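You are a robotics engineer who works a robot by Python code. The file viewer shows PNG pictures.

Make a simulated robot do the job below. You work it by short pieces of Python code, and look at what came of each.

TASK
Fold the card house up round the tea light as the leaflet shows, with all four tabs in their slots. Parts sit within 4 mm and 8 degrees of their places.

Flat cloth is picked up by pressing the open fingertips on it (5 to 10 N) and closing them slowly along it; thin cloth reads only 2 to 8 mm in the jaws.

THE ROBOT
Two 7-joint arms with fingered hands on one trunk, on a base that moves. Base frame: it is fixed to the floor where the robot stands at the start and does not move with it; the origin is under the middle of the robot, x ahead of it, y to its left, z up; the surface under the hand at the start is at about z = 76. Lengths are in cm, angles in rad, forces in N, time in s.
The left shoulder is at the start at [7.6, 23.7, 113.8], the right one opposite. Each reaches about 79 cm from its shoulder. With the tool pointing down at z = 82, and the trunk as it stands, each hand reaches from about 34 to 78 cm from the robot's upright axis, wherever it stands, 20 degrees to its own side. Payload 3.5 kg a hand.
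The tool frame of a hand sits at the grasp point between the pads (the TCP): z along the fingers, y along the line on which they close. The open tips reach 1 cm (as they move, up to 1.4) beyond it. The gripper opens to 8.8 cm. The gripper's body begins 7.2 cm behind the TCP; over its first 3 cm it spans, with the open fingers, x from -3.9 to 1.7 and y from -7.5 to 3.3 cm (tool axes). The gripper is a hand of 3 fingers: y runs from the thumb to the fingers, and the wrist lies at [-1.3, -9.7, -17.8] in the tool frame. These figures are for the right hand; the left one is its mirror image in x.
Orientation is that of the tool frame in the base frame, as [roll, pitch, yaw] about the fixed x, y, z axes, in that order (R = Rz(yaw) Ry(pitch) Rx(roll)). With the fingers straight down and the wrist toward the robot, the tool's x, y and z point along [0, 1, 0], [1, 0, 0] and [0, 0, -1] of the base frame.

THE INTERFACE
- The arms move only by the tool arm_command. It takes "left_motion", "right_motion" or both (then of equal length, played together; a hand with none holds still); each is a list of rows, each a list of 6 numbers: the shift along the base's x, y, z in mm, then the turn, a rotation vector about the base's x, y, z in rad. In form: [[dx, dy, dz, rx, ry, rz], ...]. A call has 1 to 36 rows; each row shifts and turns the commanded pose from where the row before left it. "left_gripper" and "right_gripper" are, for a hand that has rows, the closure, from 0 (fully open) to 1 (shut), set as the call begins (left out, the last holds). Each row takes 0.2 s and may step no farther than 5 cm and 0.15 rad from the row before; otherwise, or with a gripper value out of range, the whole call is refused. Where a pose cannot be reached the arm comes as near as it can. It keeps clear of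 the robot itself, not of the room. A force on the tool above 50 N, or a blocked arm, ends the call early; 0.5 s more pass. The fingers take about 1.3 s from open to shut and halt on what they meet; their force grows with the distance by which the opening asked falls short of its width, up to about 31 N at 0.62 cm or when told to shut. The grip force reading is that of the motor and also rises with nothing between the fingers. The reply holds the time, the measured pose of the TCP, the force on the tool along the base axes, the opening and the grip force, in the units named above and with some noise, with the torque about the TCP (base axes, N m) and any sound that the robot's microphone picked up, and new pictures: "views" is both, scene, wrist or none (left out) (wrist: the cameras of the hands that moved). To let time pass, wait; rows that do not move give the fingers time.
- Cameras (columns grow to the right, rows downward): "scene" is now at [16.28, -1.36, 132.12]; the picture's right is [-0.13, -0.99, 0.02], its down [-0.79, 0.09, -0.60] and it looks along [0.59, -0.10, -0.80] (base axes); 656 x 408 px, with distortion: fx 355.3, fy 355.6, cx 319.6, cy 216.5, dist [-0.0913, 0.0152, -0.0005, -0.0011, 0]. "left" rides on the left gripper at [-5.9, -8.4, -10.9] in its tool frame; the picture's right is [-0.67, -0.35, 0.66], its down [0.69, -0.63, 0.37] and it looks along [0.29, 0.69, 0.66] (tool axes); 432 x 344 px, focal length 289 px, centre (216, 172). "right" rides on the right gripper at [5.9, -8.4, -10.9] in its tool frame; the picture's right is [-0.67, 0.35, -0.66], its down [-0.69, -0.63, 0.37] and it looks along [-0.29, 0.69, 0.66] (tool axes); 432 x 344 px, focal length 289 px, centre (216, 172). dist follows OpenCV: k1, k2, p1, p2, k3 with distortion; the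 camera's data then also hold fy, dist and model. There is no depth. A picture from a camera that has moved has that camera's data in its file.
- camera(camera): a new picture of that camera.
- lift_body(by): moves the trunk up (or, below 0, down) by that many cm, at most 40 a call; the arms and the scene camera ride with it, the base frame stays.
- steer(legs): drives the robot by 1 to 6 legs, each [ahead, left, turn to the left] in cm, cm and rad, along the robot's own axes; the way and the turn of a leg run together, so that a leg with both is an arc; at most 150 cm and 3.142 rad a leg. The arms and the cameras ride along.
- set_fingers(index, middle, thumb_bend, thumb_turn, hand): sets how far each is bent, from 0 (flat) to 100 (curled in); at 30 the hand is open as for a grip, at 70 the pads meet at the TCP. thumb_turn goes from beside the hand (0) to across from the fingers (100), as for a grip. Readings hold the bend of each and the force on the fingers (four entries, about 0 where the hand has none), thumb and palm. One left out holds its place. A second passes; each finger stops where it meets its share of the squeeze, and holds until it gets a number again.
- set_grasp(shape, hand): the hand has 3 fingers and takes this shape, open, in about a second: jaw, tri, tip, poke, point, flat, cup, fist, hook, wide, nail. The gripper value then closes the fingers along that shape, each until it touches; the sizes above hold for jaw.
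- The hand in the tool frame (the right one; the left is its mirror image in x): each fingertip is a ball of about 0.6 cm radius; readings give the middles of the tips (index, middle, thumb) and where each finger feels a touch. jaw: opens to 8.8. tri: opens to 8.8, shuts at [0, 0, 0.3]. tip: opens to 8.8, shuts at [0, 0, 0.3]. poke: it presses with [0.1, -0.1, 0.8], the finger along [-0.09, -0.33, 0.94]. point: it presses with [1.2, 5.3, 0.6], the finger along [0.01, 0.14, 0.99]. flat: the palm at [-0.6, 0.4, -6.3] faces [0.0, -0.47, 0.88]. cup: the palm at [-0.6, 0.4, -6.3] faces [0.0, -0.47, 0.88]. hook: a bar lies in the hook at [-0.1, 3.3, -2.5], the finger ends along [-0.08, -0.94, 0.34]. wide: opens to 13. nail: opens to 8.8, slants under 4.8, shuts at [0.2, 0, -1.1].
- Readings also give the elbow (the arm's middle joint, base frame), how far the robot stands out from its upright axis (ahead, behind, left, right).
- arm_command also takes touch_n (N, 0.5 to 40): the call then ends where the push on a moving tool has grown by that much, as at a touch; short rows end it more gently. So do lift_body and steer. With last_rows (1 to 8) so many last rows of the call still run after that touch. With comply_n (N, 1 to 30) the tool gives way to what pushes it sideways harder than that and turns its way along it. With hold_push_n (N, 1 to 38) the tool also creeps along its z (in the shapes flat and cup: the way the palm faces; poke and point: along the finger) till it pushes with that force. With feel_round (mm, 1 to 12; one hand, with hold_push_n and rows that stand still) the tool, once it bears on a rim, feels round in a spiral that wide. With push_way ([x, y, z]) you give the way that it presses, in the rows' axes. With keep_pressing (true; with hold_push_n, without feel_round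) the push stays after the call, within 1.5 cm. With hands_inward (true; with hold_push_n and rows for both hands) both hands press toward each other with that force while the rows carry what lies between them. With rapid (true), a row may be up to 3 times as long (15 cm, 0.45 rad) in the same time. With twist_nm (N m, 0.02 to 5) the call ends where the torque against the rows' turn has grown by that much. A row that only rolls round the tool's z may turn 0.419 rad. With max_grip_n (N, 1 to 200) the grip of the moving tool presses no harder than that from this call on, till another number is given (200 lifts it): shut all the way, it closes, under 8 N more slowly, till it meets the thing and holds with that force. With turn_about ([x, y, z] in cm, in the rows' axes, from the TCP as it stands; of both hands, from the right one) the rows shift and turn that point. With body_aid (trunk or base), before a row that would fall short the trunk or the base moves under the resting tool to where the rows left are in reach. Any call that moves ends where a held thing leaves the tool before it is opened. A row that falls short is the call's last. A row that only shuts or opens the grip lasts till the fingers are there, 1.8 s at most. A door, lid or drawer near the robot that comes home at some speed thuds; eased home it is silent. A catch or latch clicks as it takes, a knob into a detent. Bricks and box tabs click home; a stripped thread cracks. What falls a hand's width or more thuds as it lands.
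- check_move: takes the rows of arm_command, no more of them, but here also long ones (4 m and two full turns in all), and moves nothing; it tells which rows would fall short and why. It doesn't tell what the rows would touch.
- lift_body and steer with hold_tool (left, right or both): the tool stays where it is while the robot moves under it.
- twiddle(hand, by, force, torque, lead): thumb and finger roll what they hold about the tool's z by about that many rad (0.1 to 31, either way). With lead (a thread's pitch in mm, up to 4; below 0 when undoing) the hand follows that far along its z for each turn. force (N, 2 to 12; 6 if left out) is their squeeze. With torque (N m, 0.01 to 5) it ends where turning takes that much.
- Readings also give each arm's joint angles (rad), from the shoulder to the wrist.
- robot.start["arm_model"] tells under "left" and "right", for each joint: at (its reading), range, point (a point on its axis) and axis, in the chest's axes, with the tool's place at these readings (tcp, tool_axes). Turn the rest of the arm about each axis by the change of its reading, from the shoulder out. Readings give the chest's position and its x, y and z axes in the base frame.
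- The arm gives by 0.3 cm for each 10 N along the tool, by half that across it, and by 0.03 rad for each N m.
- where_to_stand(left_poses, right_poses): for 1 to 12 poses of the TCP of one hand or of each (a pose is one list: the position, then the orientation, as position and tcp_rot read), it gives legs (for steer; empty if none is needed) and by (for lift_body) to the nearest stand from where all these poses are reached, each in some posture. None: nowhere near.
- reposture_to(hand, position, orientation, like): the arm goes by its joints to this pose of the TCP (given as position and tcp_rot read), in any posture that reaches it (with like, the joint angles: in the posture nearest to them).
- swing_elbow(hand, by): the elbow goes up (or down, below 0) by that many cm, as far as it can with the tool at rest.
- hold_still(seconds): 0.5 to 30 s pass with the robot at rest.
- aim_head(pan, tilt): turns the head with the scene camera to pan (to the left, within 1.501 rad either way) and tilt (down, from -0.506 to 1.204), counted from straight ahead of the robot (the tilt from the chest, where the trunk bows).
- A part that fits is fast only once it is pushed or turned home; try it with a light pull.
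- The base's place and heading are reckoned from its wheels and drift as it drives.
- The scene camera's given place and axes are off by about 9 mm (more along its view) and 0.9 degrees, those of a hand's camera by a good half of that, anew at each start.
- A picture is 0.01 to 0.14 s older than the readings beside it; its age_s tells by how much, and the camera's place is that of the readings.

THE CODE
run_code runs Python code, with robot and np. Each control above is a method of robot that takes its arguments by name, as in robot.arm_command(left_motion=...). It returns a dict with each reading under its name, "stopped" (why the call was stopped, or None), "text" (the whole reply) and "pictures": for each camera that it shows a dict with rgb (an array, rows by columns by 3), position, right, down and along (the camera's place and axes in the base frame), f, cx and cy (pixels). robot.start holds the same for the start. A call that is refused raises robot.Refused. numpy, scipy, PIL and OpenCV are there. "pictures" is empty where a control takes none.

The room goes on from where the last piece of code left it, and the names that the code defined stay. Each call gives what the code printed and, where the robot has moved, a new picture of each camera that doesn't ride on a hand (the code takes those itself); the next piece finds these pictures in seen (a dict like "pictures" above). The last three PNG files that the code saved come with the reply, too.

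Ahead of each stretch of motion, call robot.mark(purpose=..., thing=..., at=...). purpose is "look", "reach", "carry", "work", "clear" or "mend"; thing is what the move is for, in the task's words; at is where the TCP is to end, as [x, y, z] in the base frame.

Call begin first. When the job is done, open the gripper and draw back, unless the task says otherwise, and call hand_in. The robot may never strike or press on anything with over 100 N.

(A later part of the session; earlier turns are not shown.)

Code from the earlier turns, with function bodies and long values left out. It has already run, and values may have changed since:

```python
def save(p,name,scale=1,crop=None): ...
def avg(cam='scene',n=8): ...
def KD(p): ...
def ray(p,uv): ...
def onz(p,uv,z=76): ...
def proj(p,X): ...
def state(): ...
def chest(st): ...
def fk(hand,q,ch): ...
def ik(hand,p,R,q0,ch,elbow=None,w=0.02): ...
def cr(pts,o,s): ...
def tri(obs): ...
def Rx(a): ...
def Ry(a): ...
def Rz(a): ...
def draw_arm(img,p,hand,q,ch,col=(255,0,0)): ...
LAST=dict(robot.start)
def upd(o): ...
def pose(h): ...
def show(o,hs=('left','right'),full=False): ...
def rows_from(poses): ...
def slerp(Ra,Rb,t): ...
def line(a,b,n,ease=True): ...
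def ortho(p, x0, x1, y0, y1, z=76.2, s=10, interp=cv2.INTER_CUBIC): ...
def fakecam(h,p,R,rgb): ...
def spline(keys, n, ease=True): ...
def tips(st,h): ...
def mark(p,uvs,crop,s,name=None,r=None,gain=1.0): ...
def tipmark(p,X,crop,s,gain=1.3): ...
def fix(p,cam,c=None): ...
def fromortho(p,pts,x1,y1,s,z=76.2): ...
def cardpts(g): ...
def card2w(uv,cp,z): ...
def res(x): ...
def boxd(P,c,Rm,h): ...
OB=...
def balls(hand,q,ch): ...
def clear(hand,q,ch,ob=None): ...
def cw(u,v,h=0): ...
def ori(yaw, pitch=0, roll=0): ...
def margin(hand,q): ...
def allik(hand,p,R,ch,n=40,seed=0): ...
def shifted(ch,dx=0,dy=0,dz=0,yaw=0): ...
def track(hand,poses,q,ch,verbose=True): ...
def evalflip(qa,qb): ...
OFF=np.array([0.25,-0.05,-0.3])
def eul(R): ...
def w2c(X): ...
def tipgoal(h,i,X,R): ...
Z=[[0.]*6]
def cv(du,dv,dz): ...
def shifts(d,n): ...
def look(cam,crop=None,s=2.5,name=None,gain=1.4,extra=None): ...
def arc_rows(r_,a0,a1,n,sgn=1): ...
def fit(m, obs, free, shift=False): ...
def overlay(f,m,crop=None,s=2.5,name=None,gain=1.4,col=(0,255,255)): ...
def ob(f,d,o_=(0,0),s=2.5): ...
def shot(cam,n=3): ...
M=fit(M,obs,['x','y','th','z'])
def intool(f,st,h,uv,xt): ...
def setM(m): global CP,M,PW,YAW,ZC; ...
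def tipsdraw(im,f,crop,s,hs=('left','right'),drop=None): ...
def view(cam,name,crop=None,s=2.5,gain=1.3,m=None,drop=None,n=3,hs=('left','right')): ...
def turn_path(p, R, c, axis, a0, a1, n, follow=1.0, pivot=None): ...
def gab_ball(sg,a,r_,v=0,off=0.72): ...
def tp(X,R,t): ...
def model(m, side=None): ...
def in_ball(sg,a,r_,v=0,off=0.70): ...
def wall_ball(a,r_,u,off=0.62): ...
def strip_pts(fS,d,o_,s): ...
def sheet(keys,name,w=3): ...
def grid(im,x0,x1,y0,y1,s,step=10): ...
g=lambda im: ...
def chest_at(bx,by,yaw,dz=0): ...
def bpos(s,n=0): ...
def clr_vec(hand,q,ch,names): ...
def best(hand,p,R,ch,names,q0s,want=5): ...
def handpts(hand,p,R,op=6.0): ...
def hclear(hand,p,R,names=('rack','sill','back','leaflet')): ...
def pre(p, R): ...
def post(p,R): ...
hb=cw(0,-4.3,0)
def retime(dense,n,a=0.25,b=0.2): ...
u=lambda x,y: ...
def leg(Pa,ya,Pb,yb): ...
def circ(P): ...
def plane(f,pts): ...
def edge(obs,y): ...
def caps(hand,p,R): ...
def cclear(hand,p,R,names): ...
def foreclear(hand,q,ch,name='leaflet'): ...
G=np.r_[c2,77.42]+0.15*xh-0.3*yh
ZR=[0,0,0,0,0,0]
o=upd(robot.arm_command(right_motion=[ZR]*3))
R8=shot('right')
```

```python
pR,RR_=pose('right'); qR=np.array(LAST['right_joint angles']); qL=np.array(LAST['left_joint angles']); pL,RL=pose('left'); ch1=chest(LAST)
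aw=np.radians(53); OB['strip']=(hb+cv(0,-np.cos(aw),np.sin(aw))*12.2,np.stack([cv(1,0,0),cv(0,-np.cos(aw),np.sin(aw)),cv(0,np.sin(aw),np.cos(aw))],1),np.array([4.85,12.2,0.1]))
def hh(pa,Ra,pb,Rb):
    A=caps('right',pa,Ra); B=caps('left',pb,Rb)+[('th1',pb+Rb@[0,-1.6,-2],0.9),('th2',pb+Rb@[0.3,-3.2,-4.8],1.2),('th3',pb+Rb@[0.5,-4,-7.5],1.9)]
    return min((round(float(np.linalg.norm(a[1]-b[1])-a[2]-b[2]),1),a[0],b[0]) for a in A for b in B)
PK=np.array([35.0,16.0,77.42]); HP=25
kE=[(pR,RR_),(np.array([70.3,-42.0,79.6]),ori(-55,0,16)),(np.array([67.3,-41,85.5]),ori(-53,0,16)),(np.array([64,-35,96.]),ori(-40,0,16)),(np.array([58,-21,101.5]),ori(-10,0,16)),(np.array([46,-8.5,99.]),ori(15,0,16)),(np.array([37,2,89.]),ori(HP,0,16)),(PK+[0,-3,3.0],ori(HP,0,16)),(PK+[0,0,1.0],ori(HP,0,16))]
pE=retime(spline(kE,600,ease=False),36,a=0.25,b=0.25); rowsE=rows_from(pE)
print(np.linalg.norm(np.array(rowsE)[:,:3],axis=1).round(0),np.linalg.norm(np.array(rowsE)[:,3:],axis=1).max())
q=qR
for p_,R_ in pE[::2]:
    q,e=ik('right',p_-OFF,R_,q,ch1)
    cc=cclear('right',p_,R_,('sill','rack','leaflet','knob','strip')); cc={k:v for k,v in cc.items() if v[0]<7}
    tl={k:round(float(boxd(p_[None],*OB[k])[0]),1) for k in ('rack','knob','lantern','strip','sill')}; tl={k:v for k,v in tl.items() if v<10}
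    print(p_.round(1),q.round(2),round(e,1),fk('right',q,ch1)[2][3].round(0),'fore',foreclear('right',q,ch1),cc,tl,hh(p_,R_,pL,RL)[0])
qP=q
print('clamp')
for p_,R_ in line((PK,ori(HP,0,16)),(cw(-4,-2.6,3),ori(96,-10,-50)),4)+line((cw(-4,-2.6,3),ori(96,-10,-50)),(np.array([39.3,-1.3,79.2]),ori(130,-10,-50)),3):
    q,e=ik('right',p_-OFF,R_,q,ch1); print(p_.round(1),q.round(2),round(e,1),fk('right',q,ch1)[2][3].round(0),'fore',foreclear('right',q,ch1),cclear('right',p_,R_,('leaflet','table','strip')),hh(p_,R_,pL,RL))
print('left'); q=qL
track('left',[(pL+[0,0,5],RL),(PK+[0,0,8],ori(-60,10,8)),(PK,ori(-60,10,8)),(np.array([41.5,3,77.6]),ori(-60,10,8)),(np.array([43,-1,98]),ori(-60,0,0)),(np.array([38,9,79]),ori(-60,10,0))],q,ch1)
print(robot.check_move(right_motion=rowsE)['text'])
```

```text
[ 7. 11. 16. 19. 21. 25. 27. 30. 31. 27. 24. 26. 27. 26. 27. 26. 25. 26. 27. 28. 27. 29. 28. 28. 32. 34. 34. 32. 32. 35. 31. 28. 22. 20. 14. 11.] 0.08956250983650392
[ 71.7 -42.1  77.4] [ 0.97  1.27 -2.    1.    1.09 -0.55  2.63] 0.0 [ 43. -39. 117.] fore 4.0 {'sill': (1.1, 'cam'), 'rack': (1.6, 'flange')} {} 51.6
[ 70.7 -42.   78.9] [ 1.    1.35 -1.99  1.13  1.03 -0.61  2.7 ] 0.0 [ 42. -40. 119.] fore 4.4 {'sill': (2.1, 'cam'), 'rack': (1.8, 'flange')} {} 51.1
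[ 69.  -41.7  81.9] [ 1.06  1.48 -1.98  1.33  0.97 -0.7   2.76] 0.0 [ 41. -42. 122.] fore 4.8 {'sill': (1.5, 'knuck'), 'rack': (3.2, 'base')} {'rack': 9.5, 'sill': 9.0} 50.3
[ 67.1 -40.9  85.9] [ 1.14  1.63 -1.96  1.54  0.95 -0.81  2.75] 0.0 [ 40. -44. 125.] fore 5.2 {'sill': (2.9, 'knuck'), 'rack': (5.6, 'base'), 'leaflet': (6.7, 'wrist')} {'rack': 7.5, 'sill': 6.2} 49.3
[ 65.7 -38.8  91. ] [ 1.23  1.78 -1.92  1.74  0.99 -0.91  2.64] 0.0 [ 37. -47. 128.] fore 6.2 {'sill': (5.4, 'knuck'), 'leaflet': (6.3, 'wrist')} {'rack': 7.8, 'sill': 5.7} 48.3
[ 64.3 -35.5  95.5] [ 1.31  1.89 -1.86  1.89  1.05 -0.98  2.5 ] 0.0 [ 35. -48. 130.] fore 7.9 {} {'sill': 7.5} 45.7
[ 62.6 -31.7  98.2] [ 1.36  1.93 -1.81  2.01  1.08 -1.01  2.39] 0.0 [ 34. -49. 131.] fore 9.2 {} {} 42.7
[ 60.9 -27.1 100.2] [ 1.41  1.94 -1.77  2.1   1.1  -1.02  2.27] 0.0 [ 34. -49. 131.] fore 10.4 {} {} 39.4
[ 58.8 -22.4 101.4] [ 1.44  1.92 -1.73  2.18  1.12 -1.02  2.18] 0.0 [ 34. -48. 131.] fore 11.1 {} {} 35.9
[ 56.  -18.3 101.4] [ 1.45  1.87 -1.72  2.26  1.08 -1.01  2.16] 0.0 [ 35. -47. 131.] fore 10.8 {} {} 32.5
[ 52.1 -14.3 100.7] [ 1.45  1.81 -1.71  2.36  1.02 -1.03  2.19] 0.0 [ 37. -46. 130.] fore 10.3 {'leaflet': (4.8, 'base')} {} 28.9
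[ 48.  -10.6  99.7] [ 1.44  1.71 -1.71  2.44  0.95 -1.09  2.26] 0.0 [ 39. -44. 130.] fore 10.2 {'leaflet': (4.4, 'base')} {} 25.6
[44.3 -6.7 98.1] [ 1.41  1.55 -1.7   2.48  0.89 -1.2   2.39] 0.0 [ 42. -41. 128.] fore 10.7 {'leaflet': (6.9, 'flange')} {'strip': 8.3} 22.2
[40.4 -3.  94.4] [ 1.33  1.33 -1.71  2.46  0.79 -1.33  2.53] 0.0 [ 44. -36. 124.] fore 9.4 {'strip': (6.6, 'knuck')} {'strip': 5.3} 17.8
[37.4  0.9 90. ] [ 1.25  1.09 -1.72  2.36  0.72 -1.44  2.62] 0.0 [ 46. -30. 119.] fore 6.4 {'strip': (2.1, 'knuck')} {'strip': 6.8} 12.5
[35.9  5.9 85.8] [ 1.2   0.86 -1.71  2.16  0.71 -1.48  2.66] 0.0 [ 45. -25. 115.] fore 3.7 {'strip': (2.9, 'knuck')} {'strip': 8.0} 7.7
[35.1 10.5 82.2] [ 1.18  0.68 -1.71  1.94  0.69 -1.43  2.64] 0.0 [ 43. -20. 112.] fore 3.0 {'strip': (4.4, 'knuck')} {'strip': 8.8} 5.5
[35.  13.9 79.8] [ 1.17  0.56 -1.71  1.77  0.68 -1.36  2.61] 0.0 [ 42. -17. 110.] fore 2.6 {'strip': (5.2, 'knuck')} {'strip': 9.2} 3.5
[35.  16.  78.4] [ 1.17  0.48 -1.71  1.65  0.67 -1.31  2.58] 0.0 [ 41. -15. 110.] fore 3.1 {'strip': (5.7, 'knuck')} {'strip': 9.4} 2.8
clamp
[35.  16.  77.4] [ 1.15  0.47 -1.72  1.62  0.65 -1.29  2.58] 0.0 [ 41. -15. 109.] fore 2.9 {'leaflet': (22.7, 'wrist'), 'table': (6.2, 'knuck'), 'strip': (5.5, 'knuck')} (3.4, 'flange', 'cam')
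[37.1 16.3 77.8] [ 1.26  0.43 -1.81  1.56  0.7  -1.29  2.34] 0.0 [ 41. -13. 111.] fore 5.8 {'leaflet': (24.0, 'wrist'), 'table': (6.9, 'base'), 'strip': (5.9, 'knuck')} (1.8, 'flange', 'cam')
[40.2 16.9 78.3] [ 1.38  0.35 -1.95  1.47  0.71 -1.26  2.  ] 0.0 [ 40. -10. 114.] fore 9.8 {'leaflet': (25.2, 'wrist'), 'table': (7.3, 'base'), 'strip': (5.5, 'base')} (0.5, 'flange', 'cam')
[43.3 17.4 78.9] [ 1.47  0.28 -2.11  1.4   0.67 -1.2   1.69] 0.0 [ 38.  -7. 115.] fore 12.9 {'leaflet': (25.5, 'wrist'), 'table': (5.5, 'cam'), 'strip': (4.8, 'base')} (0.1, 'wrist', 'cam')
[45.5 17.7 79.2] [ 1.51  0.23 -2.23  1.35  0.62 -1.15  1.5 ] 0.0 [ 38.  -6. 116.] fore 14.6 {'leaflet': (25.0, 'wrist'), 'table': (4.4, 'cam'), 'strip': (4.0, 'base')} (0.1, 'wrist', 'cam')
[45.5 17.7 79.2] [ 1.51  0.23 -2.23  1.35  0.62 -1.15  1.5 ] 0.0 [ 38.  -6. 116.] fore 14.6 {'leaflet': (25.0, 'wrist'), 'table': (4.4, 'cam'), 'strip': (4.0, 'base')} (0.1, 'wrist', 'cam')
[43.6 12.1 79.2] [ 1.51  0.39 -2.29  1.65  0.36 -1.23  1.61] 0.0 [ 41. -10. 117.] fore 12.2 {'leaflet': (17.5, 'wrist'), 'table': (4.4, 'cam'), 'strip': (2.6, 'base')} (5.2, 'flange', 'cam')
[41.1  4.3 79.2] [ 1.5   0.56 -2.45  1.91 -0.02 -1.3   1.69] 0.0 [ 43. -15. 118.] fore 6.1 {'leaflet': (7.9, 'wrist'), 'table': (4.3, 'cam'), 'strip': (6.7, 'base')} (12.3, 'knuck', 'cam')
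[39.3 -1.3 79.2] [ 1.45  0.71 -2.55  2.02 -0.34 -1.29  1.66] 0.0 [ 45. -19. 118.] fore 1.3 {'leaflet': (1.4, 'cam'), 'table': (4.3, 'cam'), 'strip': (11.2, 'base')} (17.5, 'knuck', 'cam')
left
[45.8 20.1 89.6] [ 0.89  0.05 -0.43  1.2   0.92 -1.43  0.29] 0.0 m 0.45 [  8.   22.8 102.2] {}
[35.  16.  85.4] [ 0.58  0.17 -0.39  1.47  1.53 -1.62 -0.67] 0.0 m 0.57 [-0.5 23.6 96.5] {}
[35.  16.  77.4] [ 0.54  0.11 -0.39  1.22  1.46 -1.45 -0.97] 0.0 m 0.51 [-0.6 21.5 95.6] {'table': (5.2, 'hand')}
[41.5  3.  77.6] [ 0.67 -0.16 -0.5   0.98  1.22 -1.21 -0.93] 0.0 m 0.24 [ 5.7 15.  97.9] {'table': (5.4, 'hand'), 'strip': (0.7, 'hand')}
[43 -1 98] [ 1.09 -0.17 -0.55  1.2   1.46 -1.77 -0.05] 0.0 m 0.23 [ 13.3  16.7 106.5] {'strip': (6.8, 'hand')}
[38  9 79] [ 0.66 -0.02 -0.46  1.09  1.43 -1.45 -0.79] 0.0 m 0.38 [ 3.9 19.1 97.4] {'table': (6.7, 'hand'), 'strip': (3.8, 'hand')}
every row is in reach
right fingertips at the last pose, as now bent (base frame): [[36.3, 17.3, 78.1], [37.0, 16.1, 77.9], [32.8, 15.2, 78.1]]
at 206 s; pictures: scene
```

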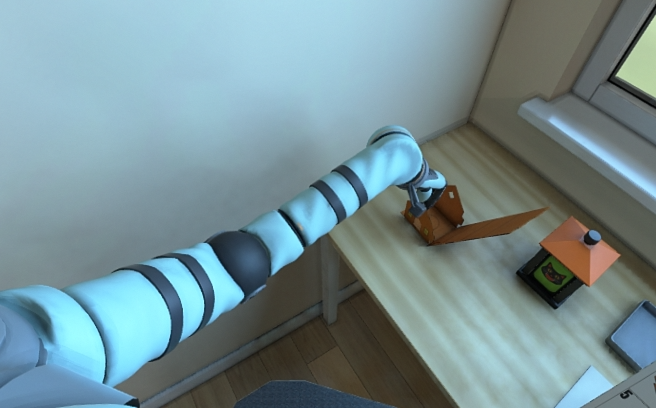

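```python
B1m=np.array(LAST['robot x, y, heading'][:2]); Y1=np.degrees(LAST['robot x, y, heading'][2])
kE=[(pR,RR_),(np.array([70.3,-42.0,79.6]),ori(-55,0,16)),(np.array([67.3,-41,85.5]),ori(-53,0,16)),(np.array([64,-35,96.]),ori(-40,0,16)),(np.array([58,-20,101.]),ori(-8,0,16)),(np.array([52,-11,101.]),ori(10,0,16))]
pE=retime(spline(kE,600,ease=False),24,a=0.3,b=0.2); rowsE=rows_from(pE)
def sim(hand,poses,q,ch,pr=True,other=None):
    out=[]
    for p_,R_ in poses:
        q,e=ik(hand,np.array(p_)-OFF,R_,q,ch); out.append((e,margin(hand,q),foreclear(hand,q,ch),foreclear(hand,q,ch,'wall')))
        if pr: print('  ',np.round(p_,1),q.round(2),round(e,1),fk(hand,q,ch)[2][3].round(0),'leaf',out[-1][2],'wall',out[-1][3])
    out=np.array(out); return q,(out[:,0].max().round(1),out[:,1].min().round(2),out[:,2].min(),out[:,3].min())
qh,_=sim('right',pE[::3],qR,ch1,False)
for yaw,s_,n_ in ((0,-4,0),(10,-4,-1),(10,-9,-1),(10,-6,-4),(18,-6,-2)):
    B2=bpos(s_,n_); q=qh; ql=qL
    for t in np.linspace(0,1,6)[1:]:
        ch=chest_at(*(B1m+(B2-B1m)*t),Y1+(yaw-Y1)*t); q,_=ik('right',pE[-1][0]-OFF,pE[-1][1],q,ch); ql,_=ik('left',pL-OFF,RL,ql,ch)
    kF=[pE[-1],(np.array([41,-5,95.]),ori(20,0,16)),(np.array([35.5,6,85.]),ori(HP,0,16)),(PK+[0,-2,2.5],ori(HP,0,16)),(PK,ori(HP,0,16))]
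    q,r1_=sim('right',spline(kF,10),q,ch,False)
    q,r2_=sim('right',line((PK,ori(HP,0,16)),(cw(-4,-2.6,3),ori(94,0,-52)),4),q,ch,False)
    q,r3_=sim('right',line((cw(-4,-2.6,3),ori(94,0,-52)),(np.array([39.5,-0.3,79.2]),ori(110,0,-52)),4),q,ch,False)
    ql,r4_=sim('left',[(pL+[0,0,5],RL),(PK+[0,0,10],ori(-50,10,8)),(PK,ori(-80,10,8)),(np.array([43,3,77.6]),ori(-80,10,8))],ql,ch,False)
    print(yaw,s_,n_,'park',r1_,'clamp',r2_,'slide',r3_,q.round(2),fk('right',q,ch)[2][3].round(0),'left',r4_,ql.round(2),fk('left',ql,ch)[2][3].round(0))
```

```text
0 -4 0 park (np.float64(0.0), np.float64(0.39), np.float64(7.0), np.float64(31.2)) clamp (np.float64(0.0), np.float64(0.16), np.float64(8.3), np.float64(29.4)) slide (np.float64(0.0), np.float64(0.16), np.float64(4.0), np.float64(30.0)) [ 1.5   0.32 -2.36  1.72 -0.52 -0.95  1.63] [ 34. -27. 116.] left (np.float64(0.0), np.float64(0.24), np.float64(30.1), np.float64(6.0)) [ 0.29  0.2  -0.27  1.55  1.33 -1.42 -0.79] [12. 25. 93.]
10 -4 -1 park (np.float64(0.0), np.float64(0.27), np.float64(4.9), np.float64(31.2)) clamp (np.float64(0.0), np.float64(0.32), np.float64(6.5), np.float64(29.4)) slide (np.float64(0.0), np.float64(0.13), np.float64(3.8), np.float64(30.0)) [ 1.49  0.44 -2.43  1.82 -0.43 -1.13  1.7 ] [ 37. -24. 117.] left (np.float64(0.0), np.float64(0.39), np.float64(30.1), np.float64(7.1)) [ 0.48  0.1  -0.38  1.32  1.35 -1.4  -0.87] [12. 23. 95.]
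10 -9 -1 park (np.float64(0.0), np.float64(0.38), np.float64(5.9), np.float64(31.2)) clamp (np.float64(0.0), np.float64(0.18), np.float64(8.2), np.float64(29.4)) slide (np.float64(0.0), np.float64(0.18), np.float64(3.8), np.float64(30.0)) [ 1.5   0.34 -2.36  1.72 -0.34 -1.05  1.66] [ 36. -26. 117.] left (np.float64(0.0), np.float64(0.45), np.float64(30.1), np.float64(9.1)) [ 0.47  0.15 -0.29  1.3   1.44 -1.48 -0.93] [11. 20. 95.]
10 -6 -4 park (np.float64(0.0), np.float64(0.41), np.float64(7.3), np.float64(31.2)) clamp (np.float64(0.0), np.float64(0.31), np.float64(8.8), np.float64(29.4)) slide (np.float64(0.0), np.float64(0.24), np.float64(4.0), np.float64(30.0)) [ 1.45  0.48 -2.33  1.71 -0.51 -0.94  1.64] [ 34. -27. 117.] left (np.float64(0.0), np.float64(0.5), np.float64(30.1), np.float64(8.2)) [ 0.58  0.1  -0.33  1.15  1.41 -1.39 -0.96] [12. 22. 96.]
18 -6 -2 park (np.float64(0.0), np.float64(0.22), np.float64(3.9), np.float64(31.2)) clamp (np.float64(0.0), np.float64(0.31), np.float64(5.5), np.float64(29.4)) slide (np.float64(0.0), np.float64(0.11), np.float64(3.6), np.float64(30.0)) [ 1.47  0.51 -2.46  1.86 -0.34 -1.23  1.74] [ 39. -23. 117.] left (np.float64(0.0), np.float64(0.41), np.float64(30.1), np.float64(9.1)) [ 0.64  0.01 -0.42  1.06  1.42 -1.39 -1.01] [12. 21. 97.]
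at 206 s; pictures: none, as the robot has not moved
```

```python
print(np.linalg.norm(np.array(rowsE)[:,:3],axis=1).round(0),np.linalg.norm(np.array(rowsE)[:,3:],axis=1).max())
_=sim('right',pE[::3],qR,ch1)
robot.mark(purpose='carry',thing='tea light',at=[35,16,77.4])
o=upd(robot.arm_command(right_motion=rowsE)); show(o)
R9=shot('right'); mark(R9,[],(0,0,432,344),2.5,'a_right.png',gain=1.2)
```

```text
[ 7. 10. 15. 20. 23. 26. 28. 28. 27. 24. 21. 21. 23. 24. 24. 24. 23. 22. 22. 23. 24. 18. 13.  9.] 0.08070527026301547
   [ 71.7 -42.1  77.4] [ 0.97  1.27 -2.    1.    1.09 -0.55  2.63] 0.0 [ 43. -39. 117.] leaf 4.0 wall 71.0
   [ 70.  -42.   80.2] [ 1.02  1.41 -1.98  1.22  0.99 -0.65  2.73] 0.0 [ 42. -41. 120.] leaf 4.6 wall 71.2
   [ 67.  -40.8  86.3] [ 1.14  1.64 -1.95  1.56  0.95 -0.82  2.75] 0.0 [ 39. -45. 125.] leaf 5.2 wall 70.8
   [ 65.  -37.3  93.5] [ 1.26  1.84 -1.87  1.82  1.03 -0.95  2.57] 0.0 [ 36. -48. 129.] leaf 7.1 wall 69.1
   [ 62.9 -32.6  97.5] [ 1.33  1.92 -1.81  1.99  1.06 -1.    2.42] 0.0 [ 34. -49. 131.] leaf 8.7 wall 66.7
   [ 60.7 -26.4 100. ] [ 1.39  1.93 -1.75  2.11  1.09 -1.01  2.27] 0.0 [ 34. -49. 131.] leaf 10.1 wall 63.4
   [ 58.1 -20.1 101. ] [ 1.43  1.88 -1.72  2.19  1.09 -1.    2.16] 0.0 [ 35. -48. 131.] leaf 10.6 wall 59.9
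   [ 54.4 -14.2 101. ] [ 1.45  1.79 -1.7   2.27  1.06 -1.    2.13] 0.0 [ 37. -46. 130.] leaf 10.4 wall 56.4
   [ 52. -11. 101.] [ 1.47  1.72 -1.69  2.32  1.05 -1.02  2.12] 0.0 [ 39. -44. 130.] leaf 10.6 wall 54.4
t 211.0 stopped None
left pos [45.76, 20.08, 84.59] rot [-3.141, -0.004, 1.412] F [-0.1, -0.6, 2.0] open 0.0 grip 9.7 ff [5.4, 3.4, 0.0, 0.1, 9.1, 0.0] elbow [7.1, 21.99, 101.48] q [0.85, 0.035, -0.471, 1.087, 0.855, -1.264, 0.194]
right pos [52.08, -10.95, 100.97] rot [3.141, -0.286, 1.749] F [-0.3, 0.2, 0.1] open 2.68 grip 8.6 ff [5.8, 1.9, 0.0, 0.1, 7.6, 0.0] elbow [38.72, -44.48, 130.07] q [1.506, 1.73, -1.738, 2.318, 1.028, -0.993, 2.128]
  | right joints allow a turn about the tool's z of: [0.873, -0.524]
at 211 s; pictures: scene, a_right.png
```

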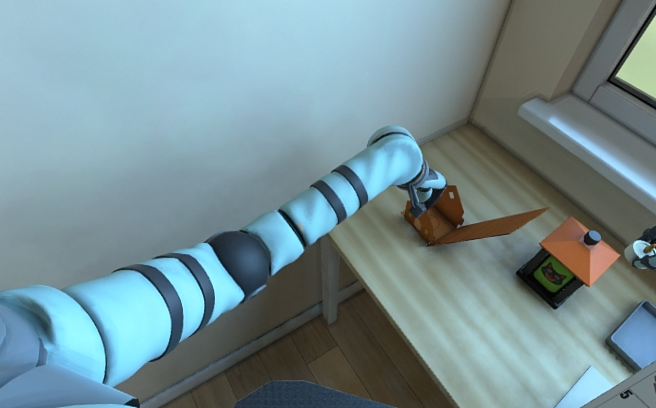

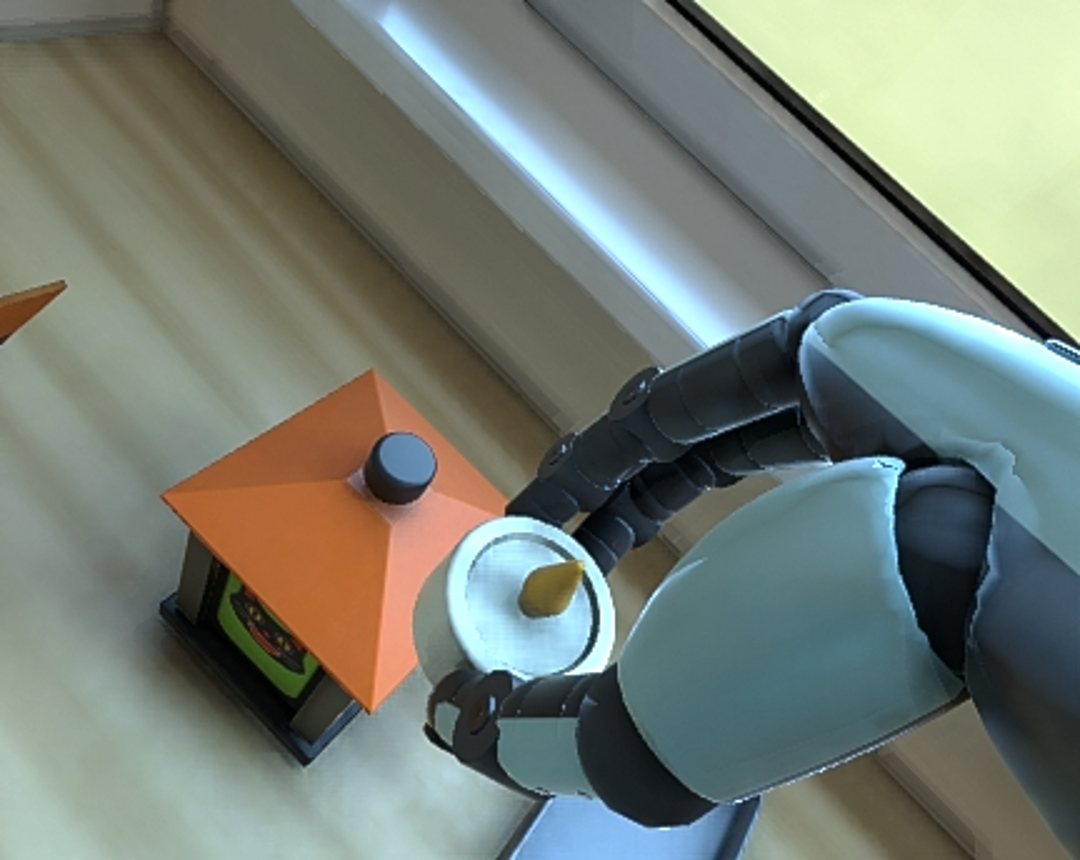

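```python
B2=bpos(-5,-1); lg=leg(B1m,Y1,B2,3); print(lg,B2)
robot.mark(purpose='carry',thing='tea light',at=[52,-11,101])
o=upd(robot.steer(legs=[lg],hold_tool='both')); show(o); print(o['robot x, y, heading'],o['chest position'])
L4=shot('left'); mark(L4,[],(0,0,432,344),2.5,'a_left.png',gain=1.3)
S4=shot('scene')
```

```text
[2.6023352332749337, 4.375881035925467, -0.57664012244017] [-1.213 -4.715]
t 216.3 stopped None
left pos [45.52, 20.36, 84.57] rot [3.14, 0.0, 1.423] F [-0.7, 0.3, 0.7] open 0.0 grip 9.5 ff [5.0, 3.3, 0.0, 0.0, 8.9, 0.0] elbow [9.09, 30.28, 94.52] q [0.272, 0.394, -0.18, 1.854, 0.808, -1.553, 0.616]
right pos [52.08, -10.43, 101.03] rot [3.141, -0.286, 1.75] F [0.1, 0.1, 0.6] open 2.56 grip 8.0 ff [5.8, 2.6, 0.0, 0.0, 7.8, 0.0] elbow [31.72, -42.5, 128.29] q [1.653, 0.997, -1.688, 1.864, 1.227, -0.841, 1.756]
[-1.01, -5.25, 0.057] [-1.83, -4.96, 121.73]
at 216 s; pictures: scene, a_left.png
```

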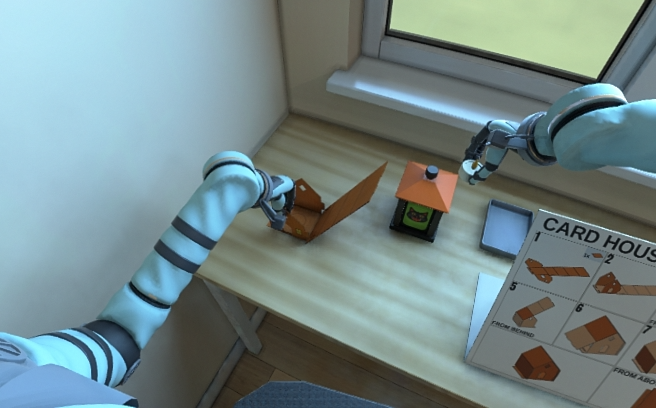

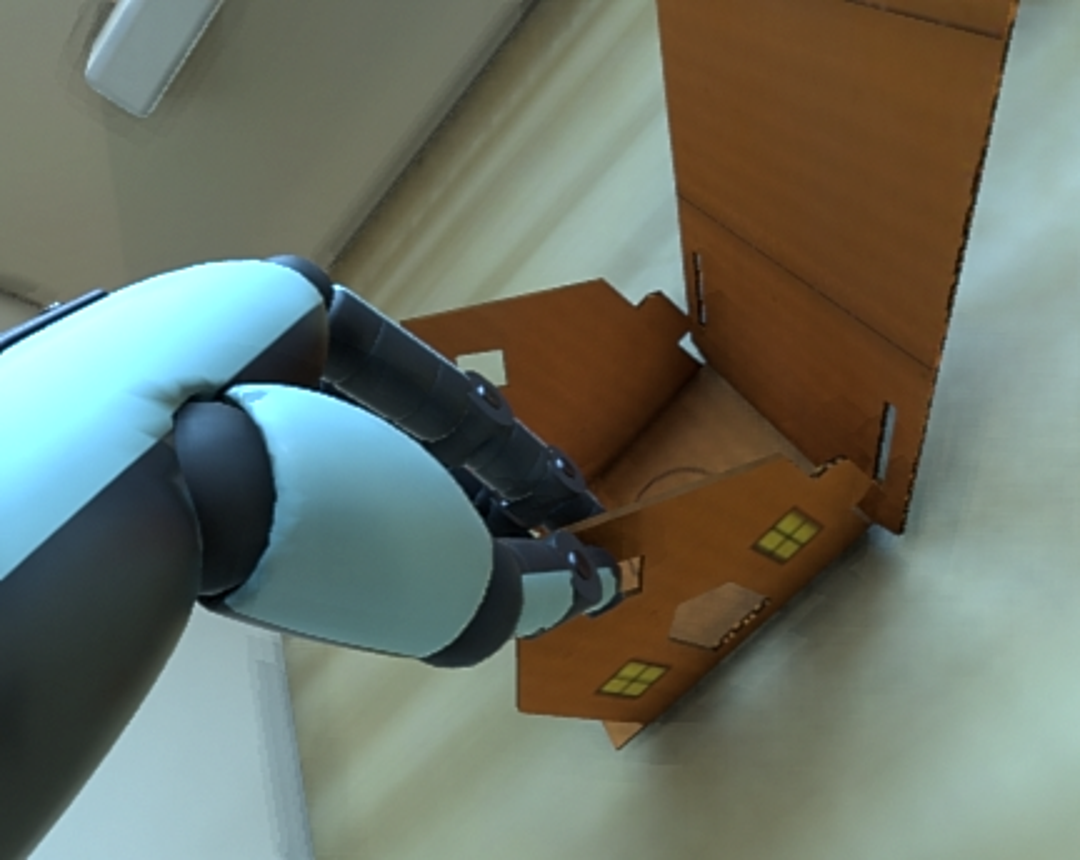

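```python
obs=ob(L4,{'ft':(402,321),'feR':(601,279),'neR':(781,455),'neL':(519,711),'fln':(618,749),'c1n':(935,369),'c1f':(678,193),'c2n':(1003,37),'sn':(903,531),'Sf1':(696,253),'Sf0':(703,324),'Sn1':(891,404),'Sn0':(882,480),'fD1':(457,357),'fD3':(507,384)})
M['a0']=55
m=fit(M,[o_ for o_ in obs if o_[1] not in ('fD1','fD3','sn')],['x','y','th','gf','gn','a0','a1'])
overlay(L4,m,name='a.png'); overlay(S4,m,(230,140,420,270),6,name='b.png');
```

```text
{'x': 49.67, 'y': 20.19, 'th': -5.05, 'gf': 89.07, 'gn': 87.7, 'a0': 57.71, 'a1': 1.4} res [-0.4 -0.5  1.2  0.2  0.6  0.2  0.7 -1.   0.2  0.3 -0.5 -0.5  0.8  0.3 -0.4 -0.8  1.2  0.7  0.1  1.8  0.  -0.4 -2.3  1.5]
at 216 s; pictures: a.png, b.png
```

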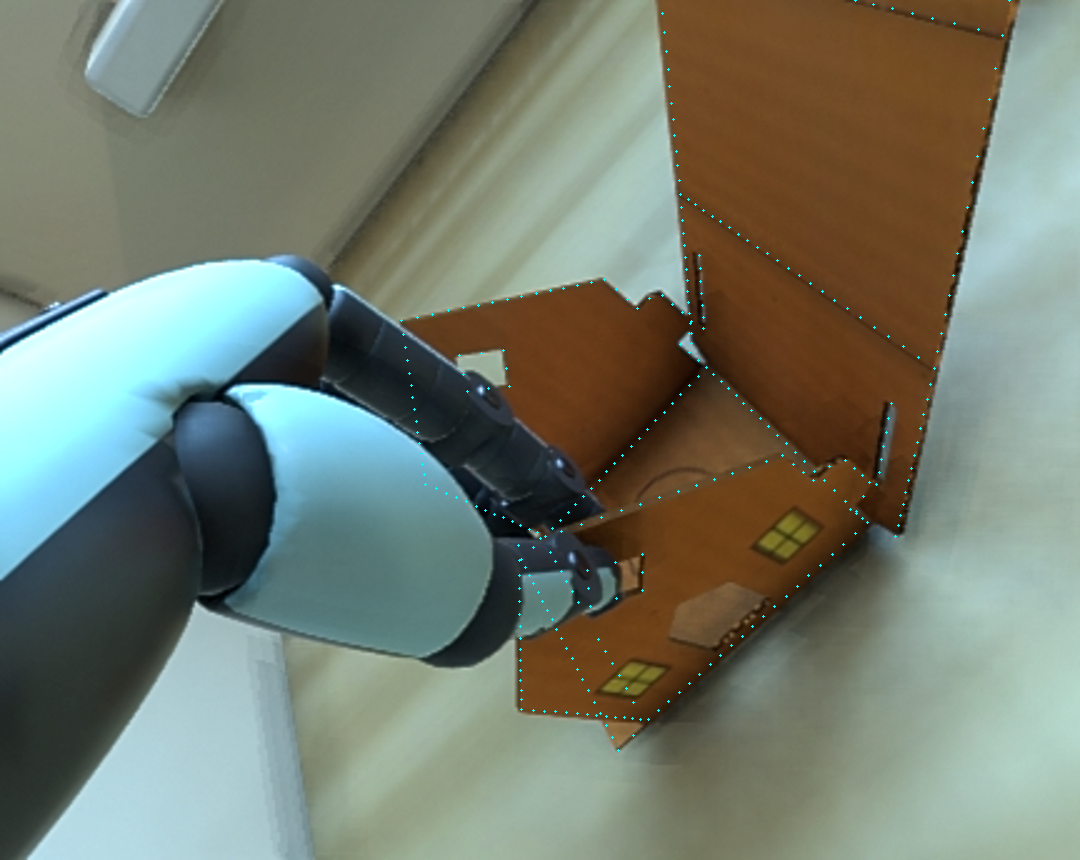

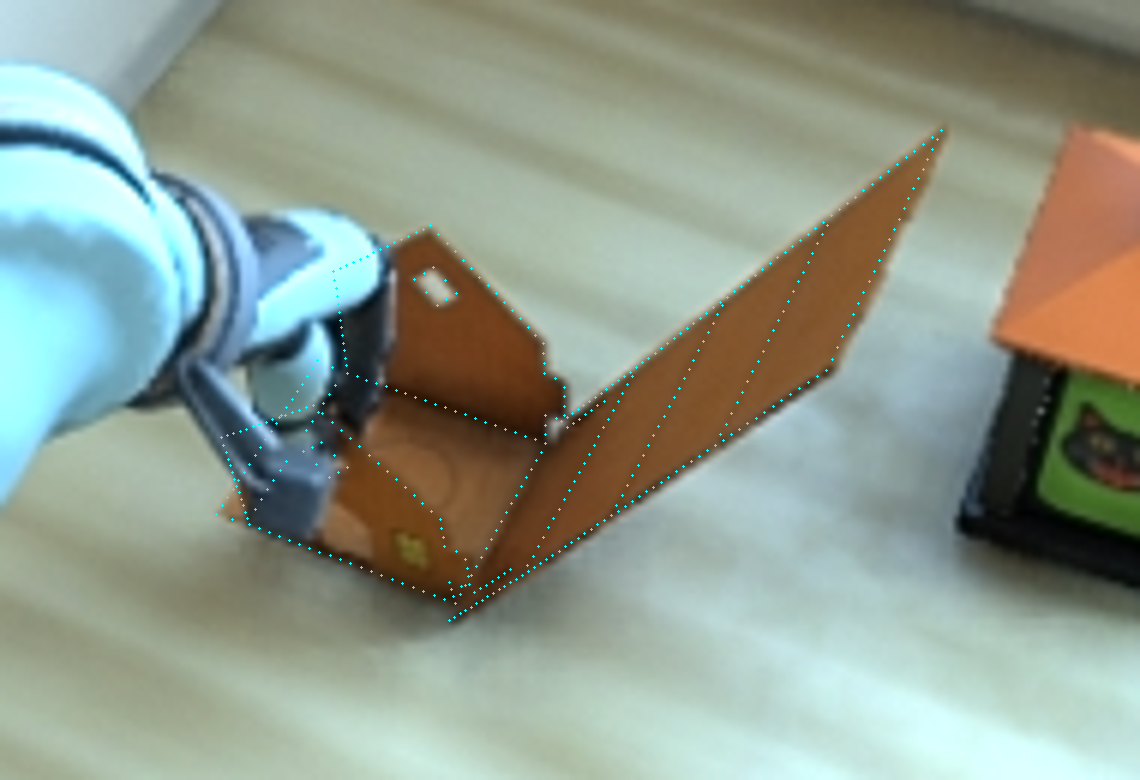

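```python
setM(m); hb=cw(0,-4.3,0)
aw=np.radians(58); OB['strip']=(hb+cv(0,-np.cos(aw),np.sin(aw))*12.2,np.stack([cv(1,0,0),cv(0,-np.cos(aw),np.sin(aw)),cv(0,np.sin(aw),np.cos(aw))],1),np.array([4.85,12.2,0.1]))
pR,RR_=pose('right'); qR=np.array(LAST['right_joint angles']); qL=np.array(LAST['left_joint angles']); pL,RL=pose('left'); ch2=chest(LAST)
PK=np.array([34.6,16.0,77.42]); HP=28; RP=ori(HP,0,16.2)
kF=[(pR,RR_),(np.array([42.5,-5.5,96.]),ori(20,0,16.2)),(np.array([36.0,4.5,87.]),RP),(PK+[0,-2.5,3.4],RP),(PK+[0,0,0.9],RP)]
pF=retime(spline(kF,600,ease=False),22,a=0.2,b=0.35); rowsF=rows_from(pF)
print(np.linalg.norm(np.array(rowsF)[:,:3],axis=1).round(0))
qP,res=sim('right',pF[::3]+[pF[-1]],qR,ch2); print(res)
print([ (cclear('right',p_,R_,('leaflet','strip')),hh(p_,R_,pL,RL)[0]) for p_,R_ in pF[::4]+[pF[-1]]])
c=robot.check_move(right_motion=rowsF); print(c['text'])
if 'every row is in reach' in c['text'] and res[2]>4:
    robot.mark(purpose='carry',thing='tea light',at=[float(a) for a in PK])
    o=upd(robot.arm_command(right_motion=rowsF)); show(o,['right'])
    o=upd(robot.arm_command(right_motion=shifts([0,0,-1.3],8),touch_n=2.5)); show(o)
    R10=shot('right'); mark(R10,[],(0,0,432,344),2.5,'a_right.png',gain=1.2)
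```

```text
[ 6. 11. 15. 21. 21. 21. 20. 20. 22. 23. 23. 23. 23. 23. 24. 25. 25. 21. 17. 14. 11.  8.]
   [ 52.1 -10.4 101. ] [ 1.65  0.99 -1.69  1.86  1.24 -0.84  1.75] 0.0 [ 31. -42. 128.] leaf 10.6 wall 53.9
   [49.2 -9.4 99.9] [ 1.63  1.   -1.68  1.95  1.16 -0.87  1.82] 0.0 [ 31. -42. 128.] leaf 10.1 wall 53.6
   [44.2 -6.8 97.3] [ 1.55  0.94 -1.66  2.07  1.01 -0.94  1.94] 0.0 [ 32. -42. 125.] leaf 10.0 wall 52.1
   [40.3 -3.3 93.9] [ 1.47  0.82 -1.66  2.09  0.89 -1.02  2.03] 0.0 [ 33. -39. 122.] leaf 10.2 wall 49.6
   [37.3  1.2 89.8] [ 1.39  0.64 -1.67  2.01  0.79 -1.06  2.07] 0.0 [ 34. -35. 118.] leaf 9.1 wall 45.9
   [35.5  6.5 85.6] [ 1.32  0.43 -1.69  1.84  0.73 -1.09  2.1 ] 0.0 [ 34. -30. 114.] leaf 7.4 wall 40.9
   [34.6 12.3 81.7] [ 1.27  0.2  -1.7   1.58  0.69 -1.05  2.09] 0.0 [ 32. -24. 110.] leaf 7.0 wall 35.2
   [34.6 15.5 78.9] [ 1.24  0.06 -1.72  1.37  0.67 -0.97  2.04] 0.0 [ 31. -20. 109.] leaf 8.0 wall 32.1
   [34.6 16.  78.3] [ 1.23  0.04 -1.73  1.33  0.66 -0.95  2.04] 0.0 [ 30. -20. 108.] leaf 8.3 wall 31.6
(np.float64(0.0), np.float64(0.42), np.float64(7.0), np.float64(31.6))
[({'leaflet': (6.7, 'base'), 'strip': (17.0, 'knuck')}, 27.0), ({'leaflet': (5.4, 'base'), 'strip': (14.5, 'knuck')}, 24.4), ({'leaflet': (7.8, 'flange'), 'strip': (9.2, 'knuck')}, 19.9), ({'leaflet': (12.3, 'flange'), 'strip': (3.4, 'knuck')}, 12.4), ({'leaflet': (17.2, 'wrist'), 'strip': (4.2, 'knuck')}, 5.9), ({'leaflet': (21.6, 'wrist'), 'strip': (5.5, 'knuck')}, 3.2), ({'leaflet': (22.5, 'wrist'), 'strip': (5.7, 'knuck')}, 3.0)]
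every row is in reach
right fingertips at the last pose, as now bent (base frame): [[35.8, 17.2, 78.0], [36.5, 16.0, 77.7], [32.4, 14.8, 78.0]]
t 221.9 stopped None
right pos [34.65, 16.05, 78.31] rot [-3.14, -0.283, 2.055] F [0.7, 0.2, 0.0] open 2.67 grip 7.7 ff [5.6, 2.4, 0.0, 0.0, 7.6, 0.1] elbow [30.09, -19.68, 108.09] q [1.22, 0.045, -1.719, 1.335, 0.654, -0.958, 2.033]
  | right joints allow a turn about the tool's z of: [0.873, -1.745]
t 224.0 stopped stopped in row 8 (right hand): the force on the tool changed by as much as was asked; the commanded pose now lies on the row's line, as far along as the tool got
left pos [45.52, 20.5, 84.57] rot [3.14, 0.002, 1.423] F [-0.3, 0.6, 2.7] open 0.0 grip 10.7 ff [5.7, 2.8, 0.0, 0.0, 8.4, 0.0] elbow [9.15, 30.47, 94.51] q [0.274, 0.394, -0.18, 1.85, 0.808, -1.552, 0.616]
right pos [34.68, 15.79, 77.49] rot [-3.14, -0.283, 2.055] F [0.9, -0.8, 1.4] open 2.62 grip 7.8 ff [6.1, 2.1, 0.0, 0.1, 7.4, 0.0] elbow [29.91, -19.58, 107.64] q [1.201, 0.035, -1.724, 1.306, 0.634, -0.937, 2.025]
  | right joints allow a turn about the tool's z of: [0.873, -1.571]
  | stopped in row 8 (right hand): the force on the tool changed by as much as was asked; the commanded pose now lies on the row's line, as far along as the tool got
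at 224 s; pictures: scene, a_right.png
```

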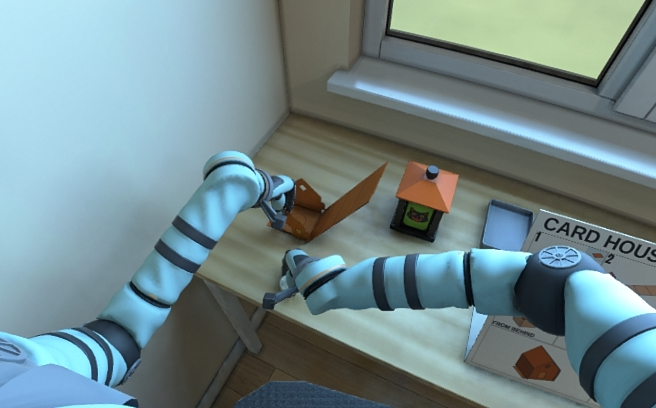

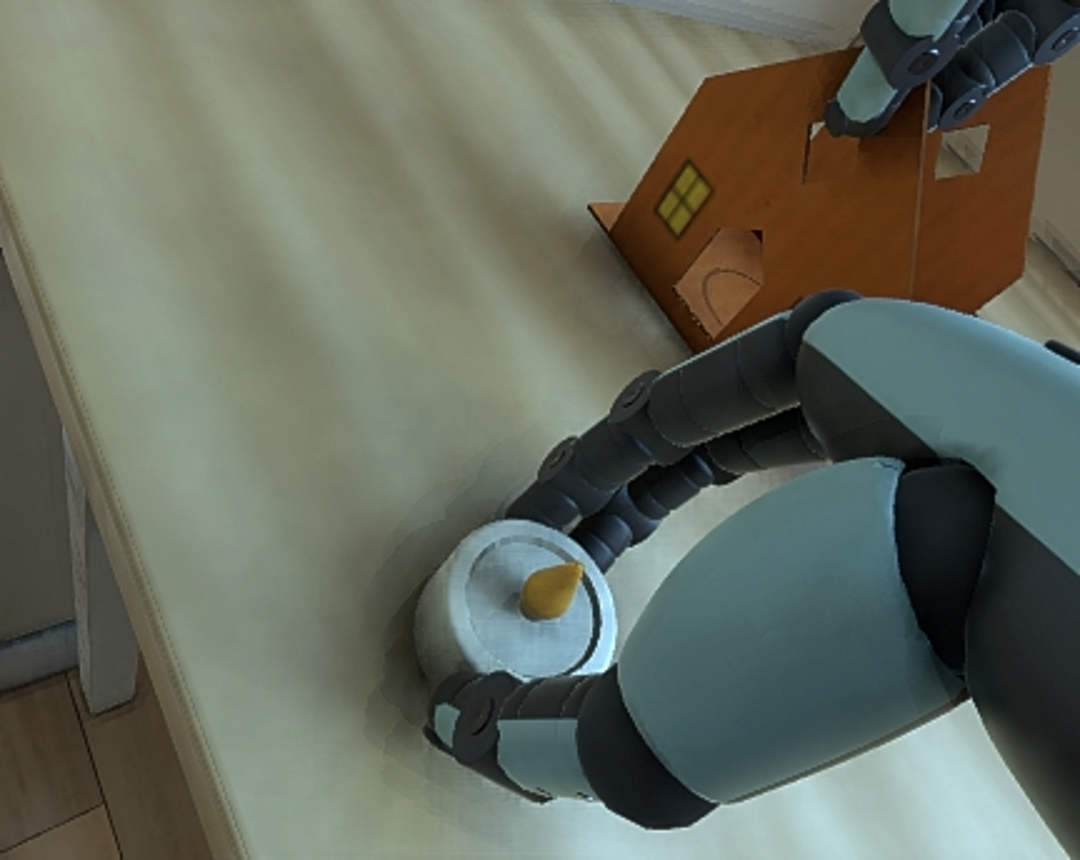

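```python
robot.mark(purpose='clear',thing='tea light',at=[37.5,11,82])
o=upd(robot.set_fingers(hand='right',index=38,middle=0,thumb_bend=22)); show(o,['right']); print(o['right_bend'],o['right_fingertips'])
R11=shot('right'); mark(R11,[],(0,0,432,344),2.5,'a_right.png',gain=1.2)
```

```text
t 225.2 stopped None
right pos [34.63, 15.8, 77.54] rot [3.141, -0.283, 2.056] F [-1.1, 0.0, 3.1] open 6.58 grip 1.5 ff [0.0, 3.0, 0.0, 0.0, 0.0, 0.0] elbow [29.91, -19.58, 107.64] q [1.201, 0.035, -1.724, 1.307, 0.632, -0.939, 2.026]
[42.0, 47.0, 34.0, 100.0] [[0.48, 3.54, 0.5], [-0.8, 2.94, 0.46], [-0.32, -4.48, 0.26]]
at 225 s; pictures: scene, a_right.png
```

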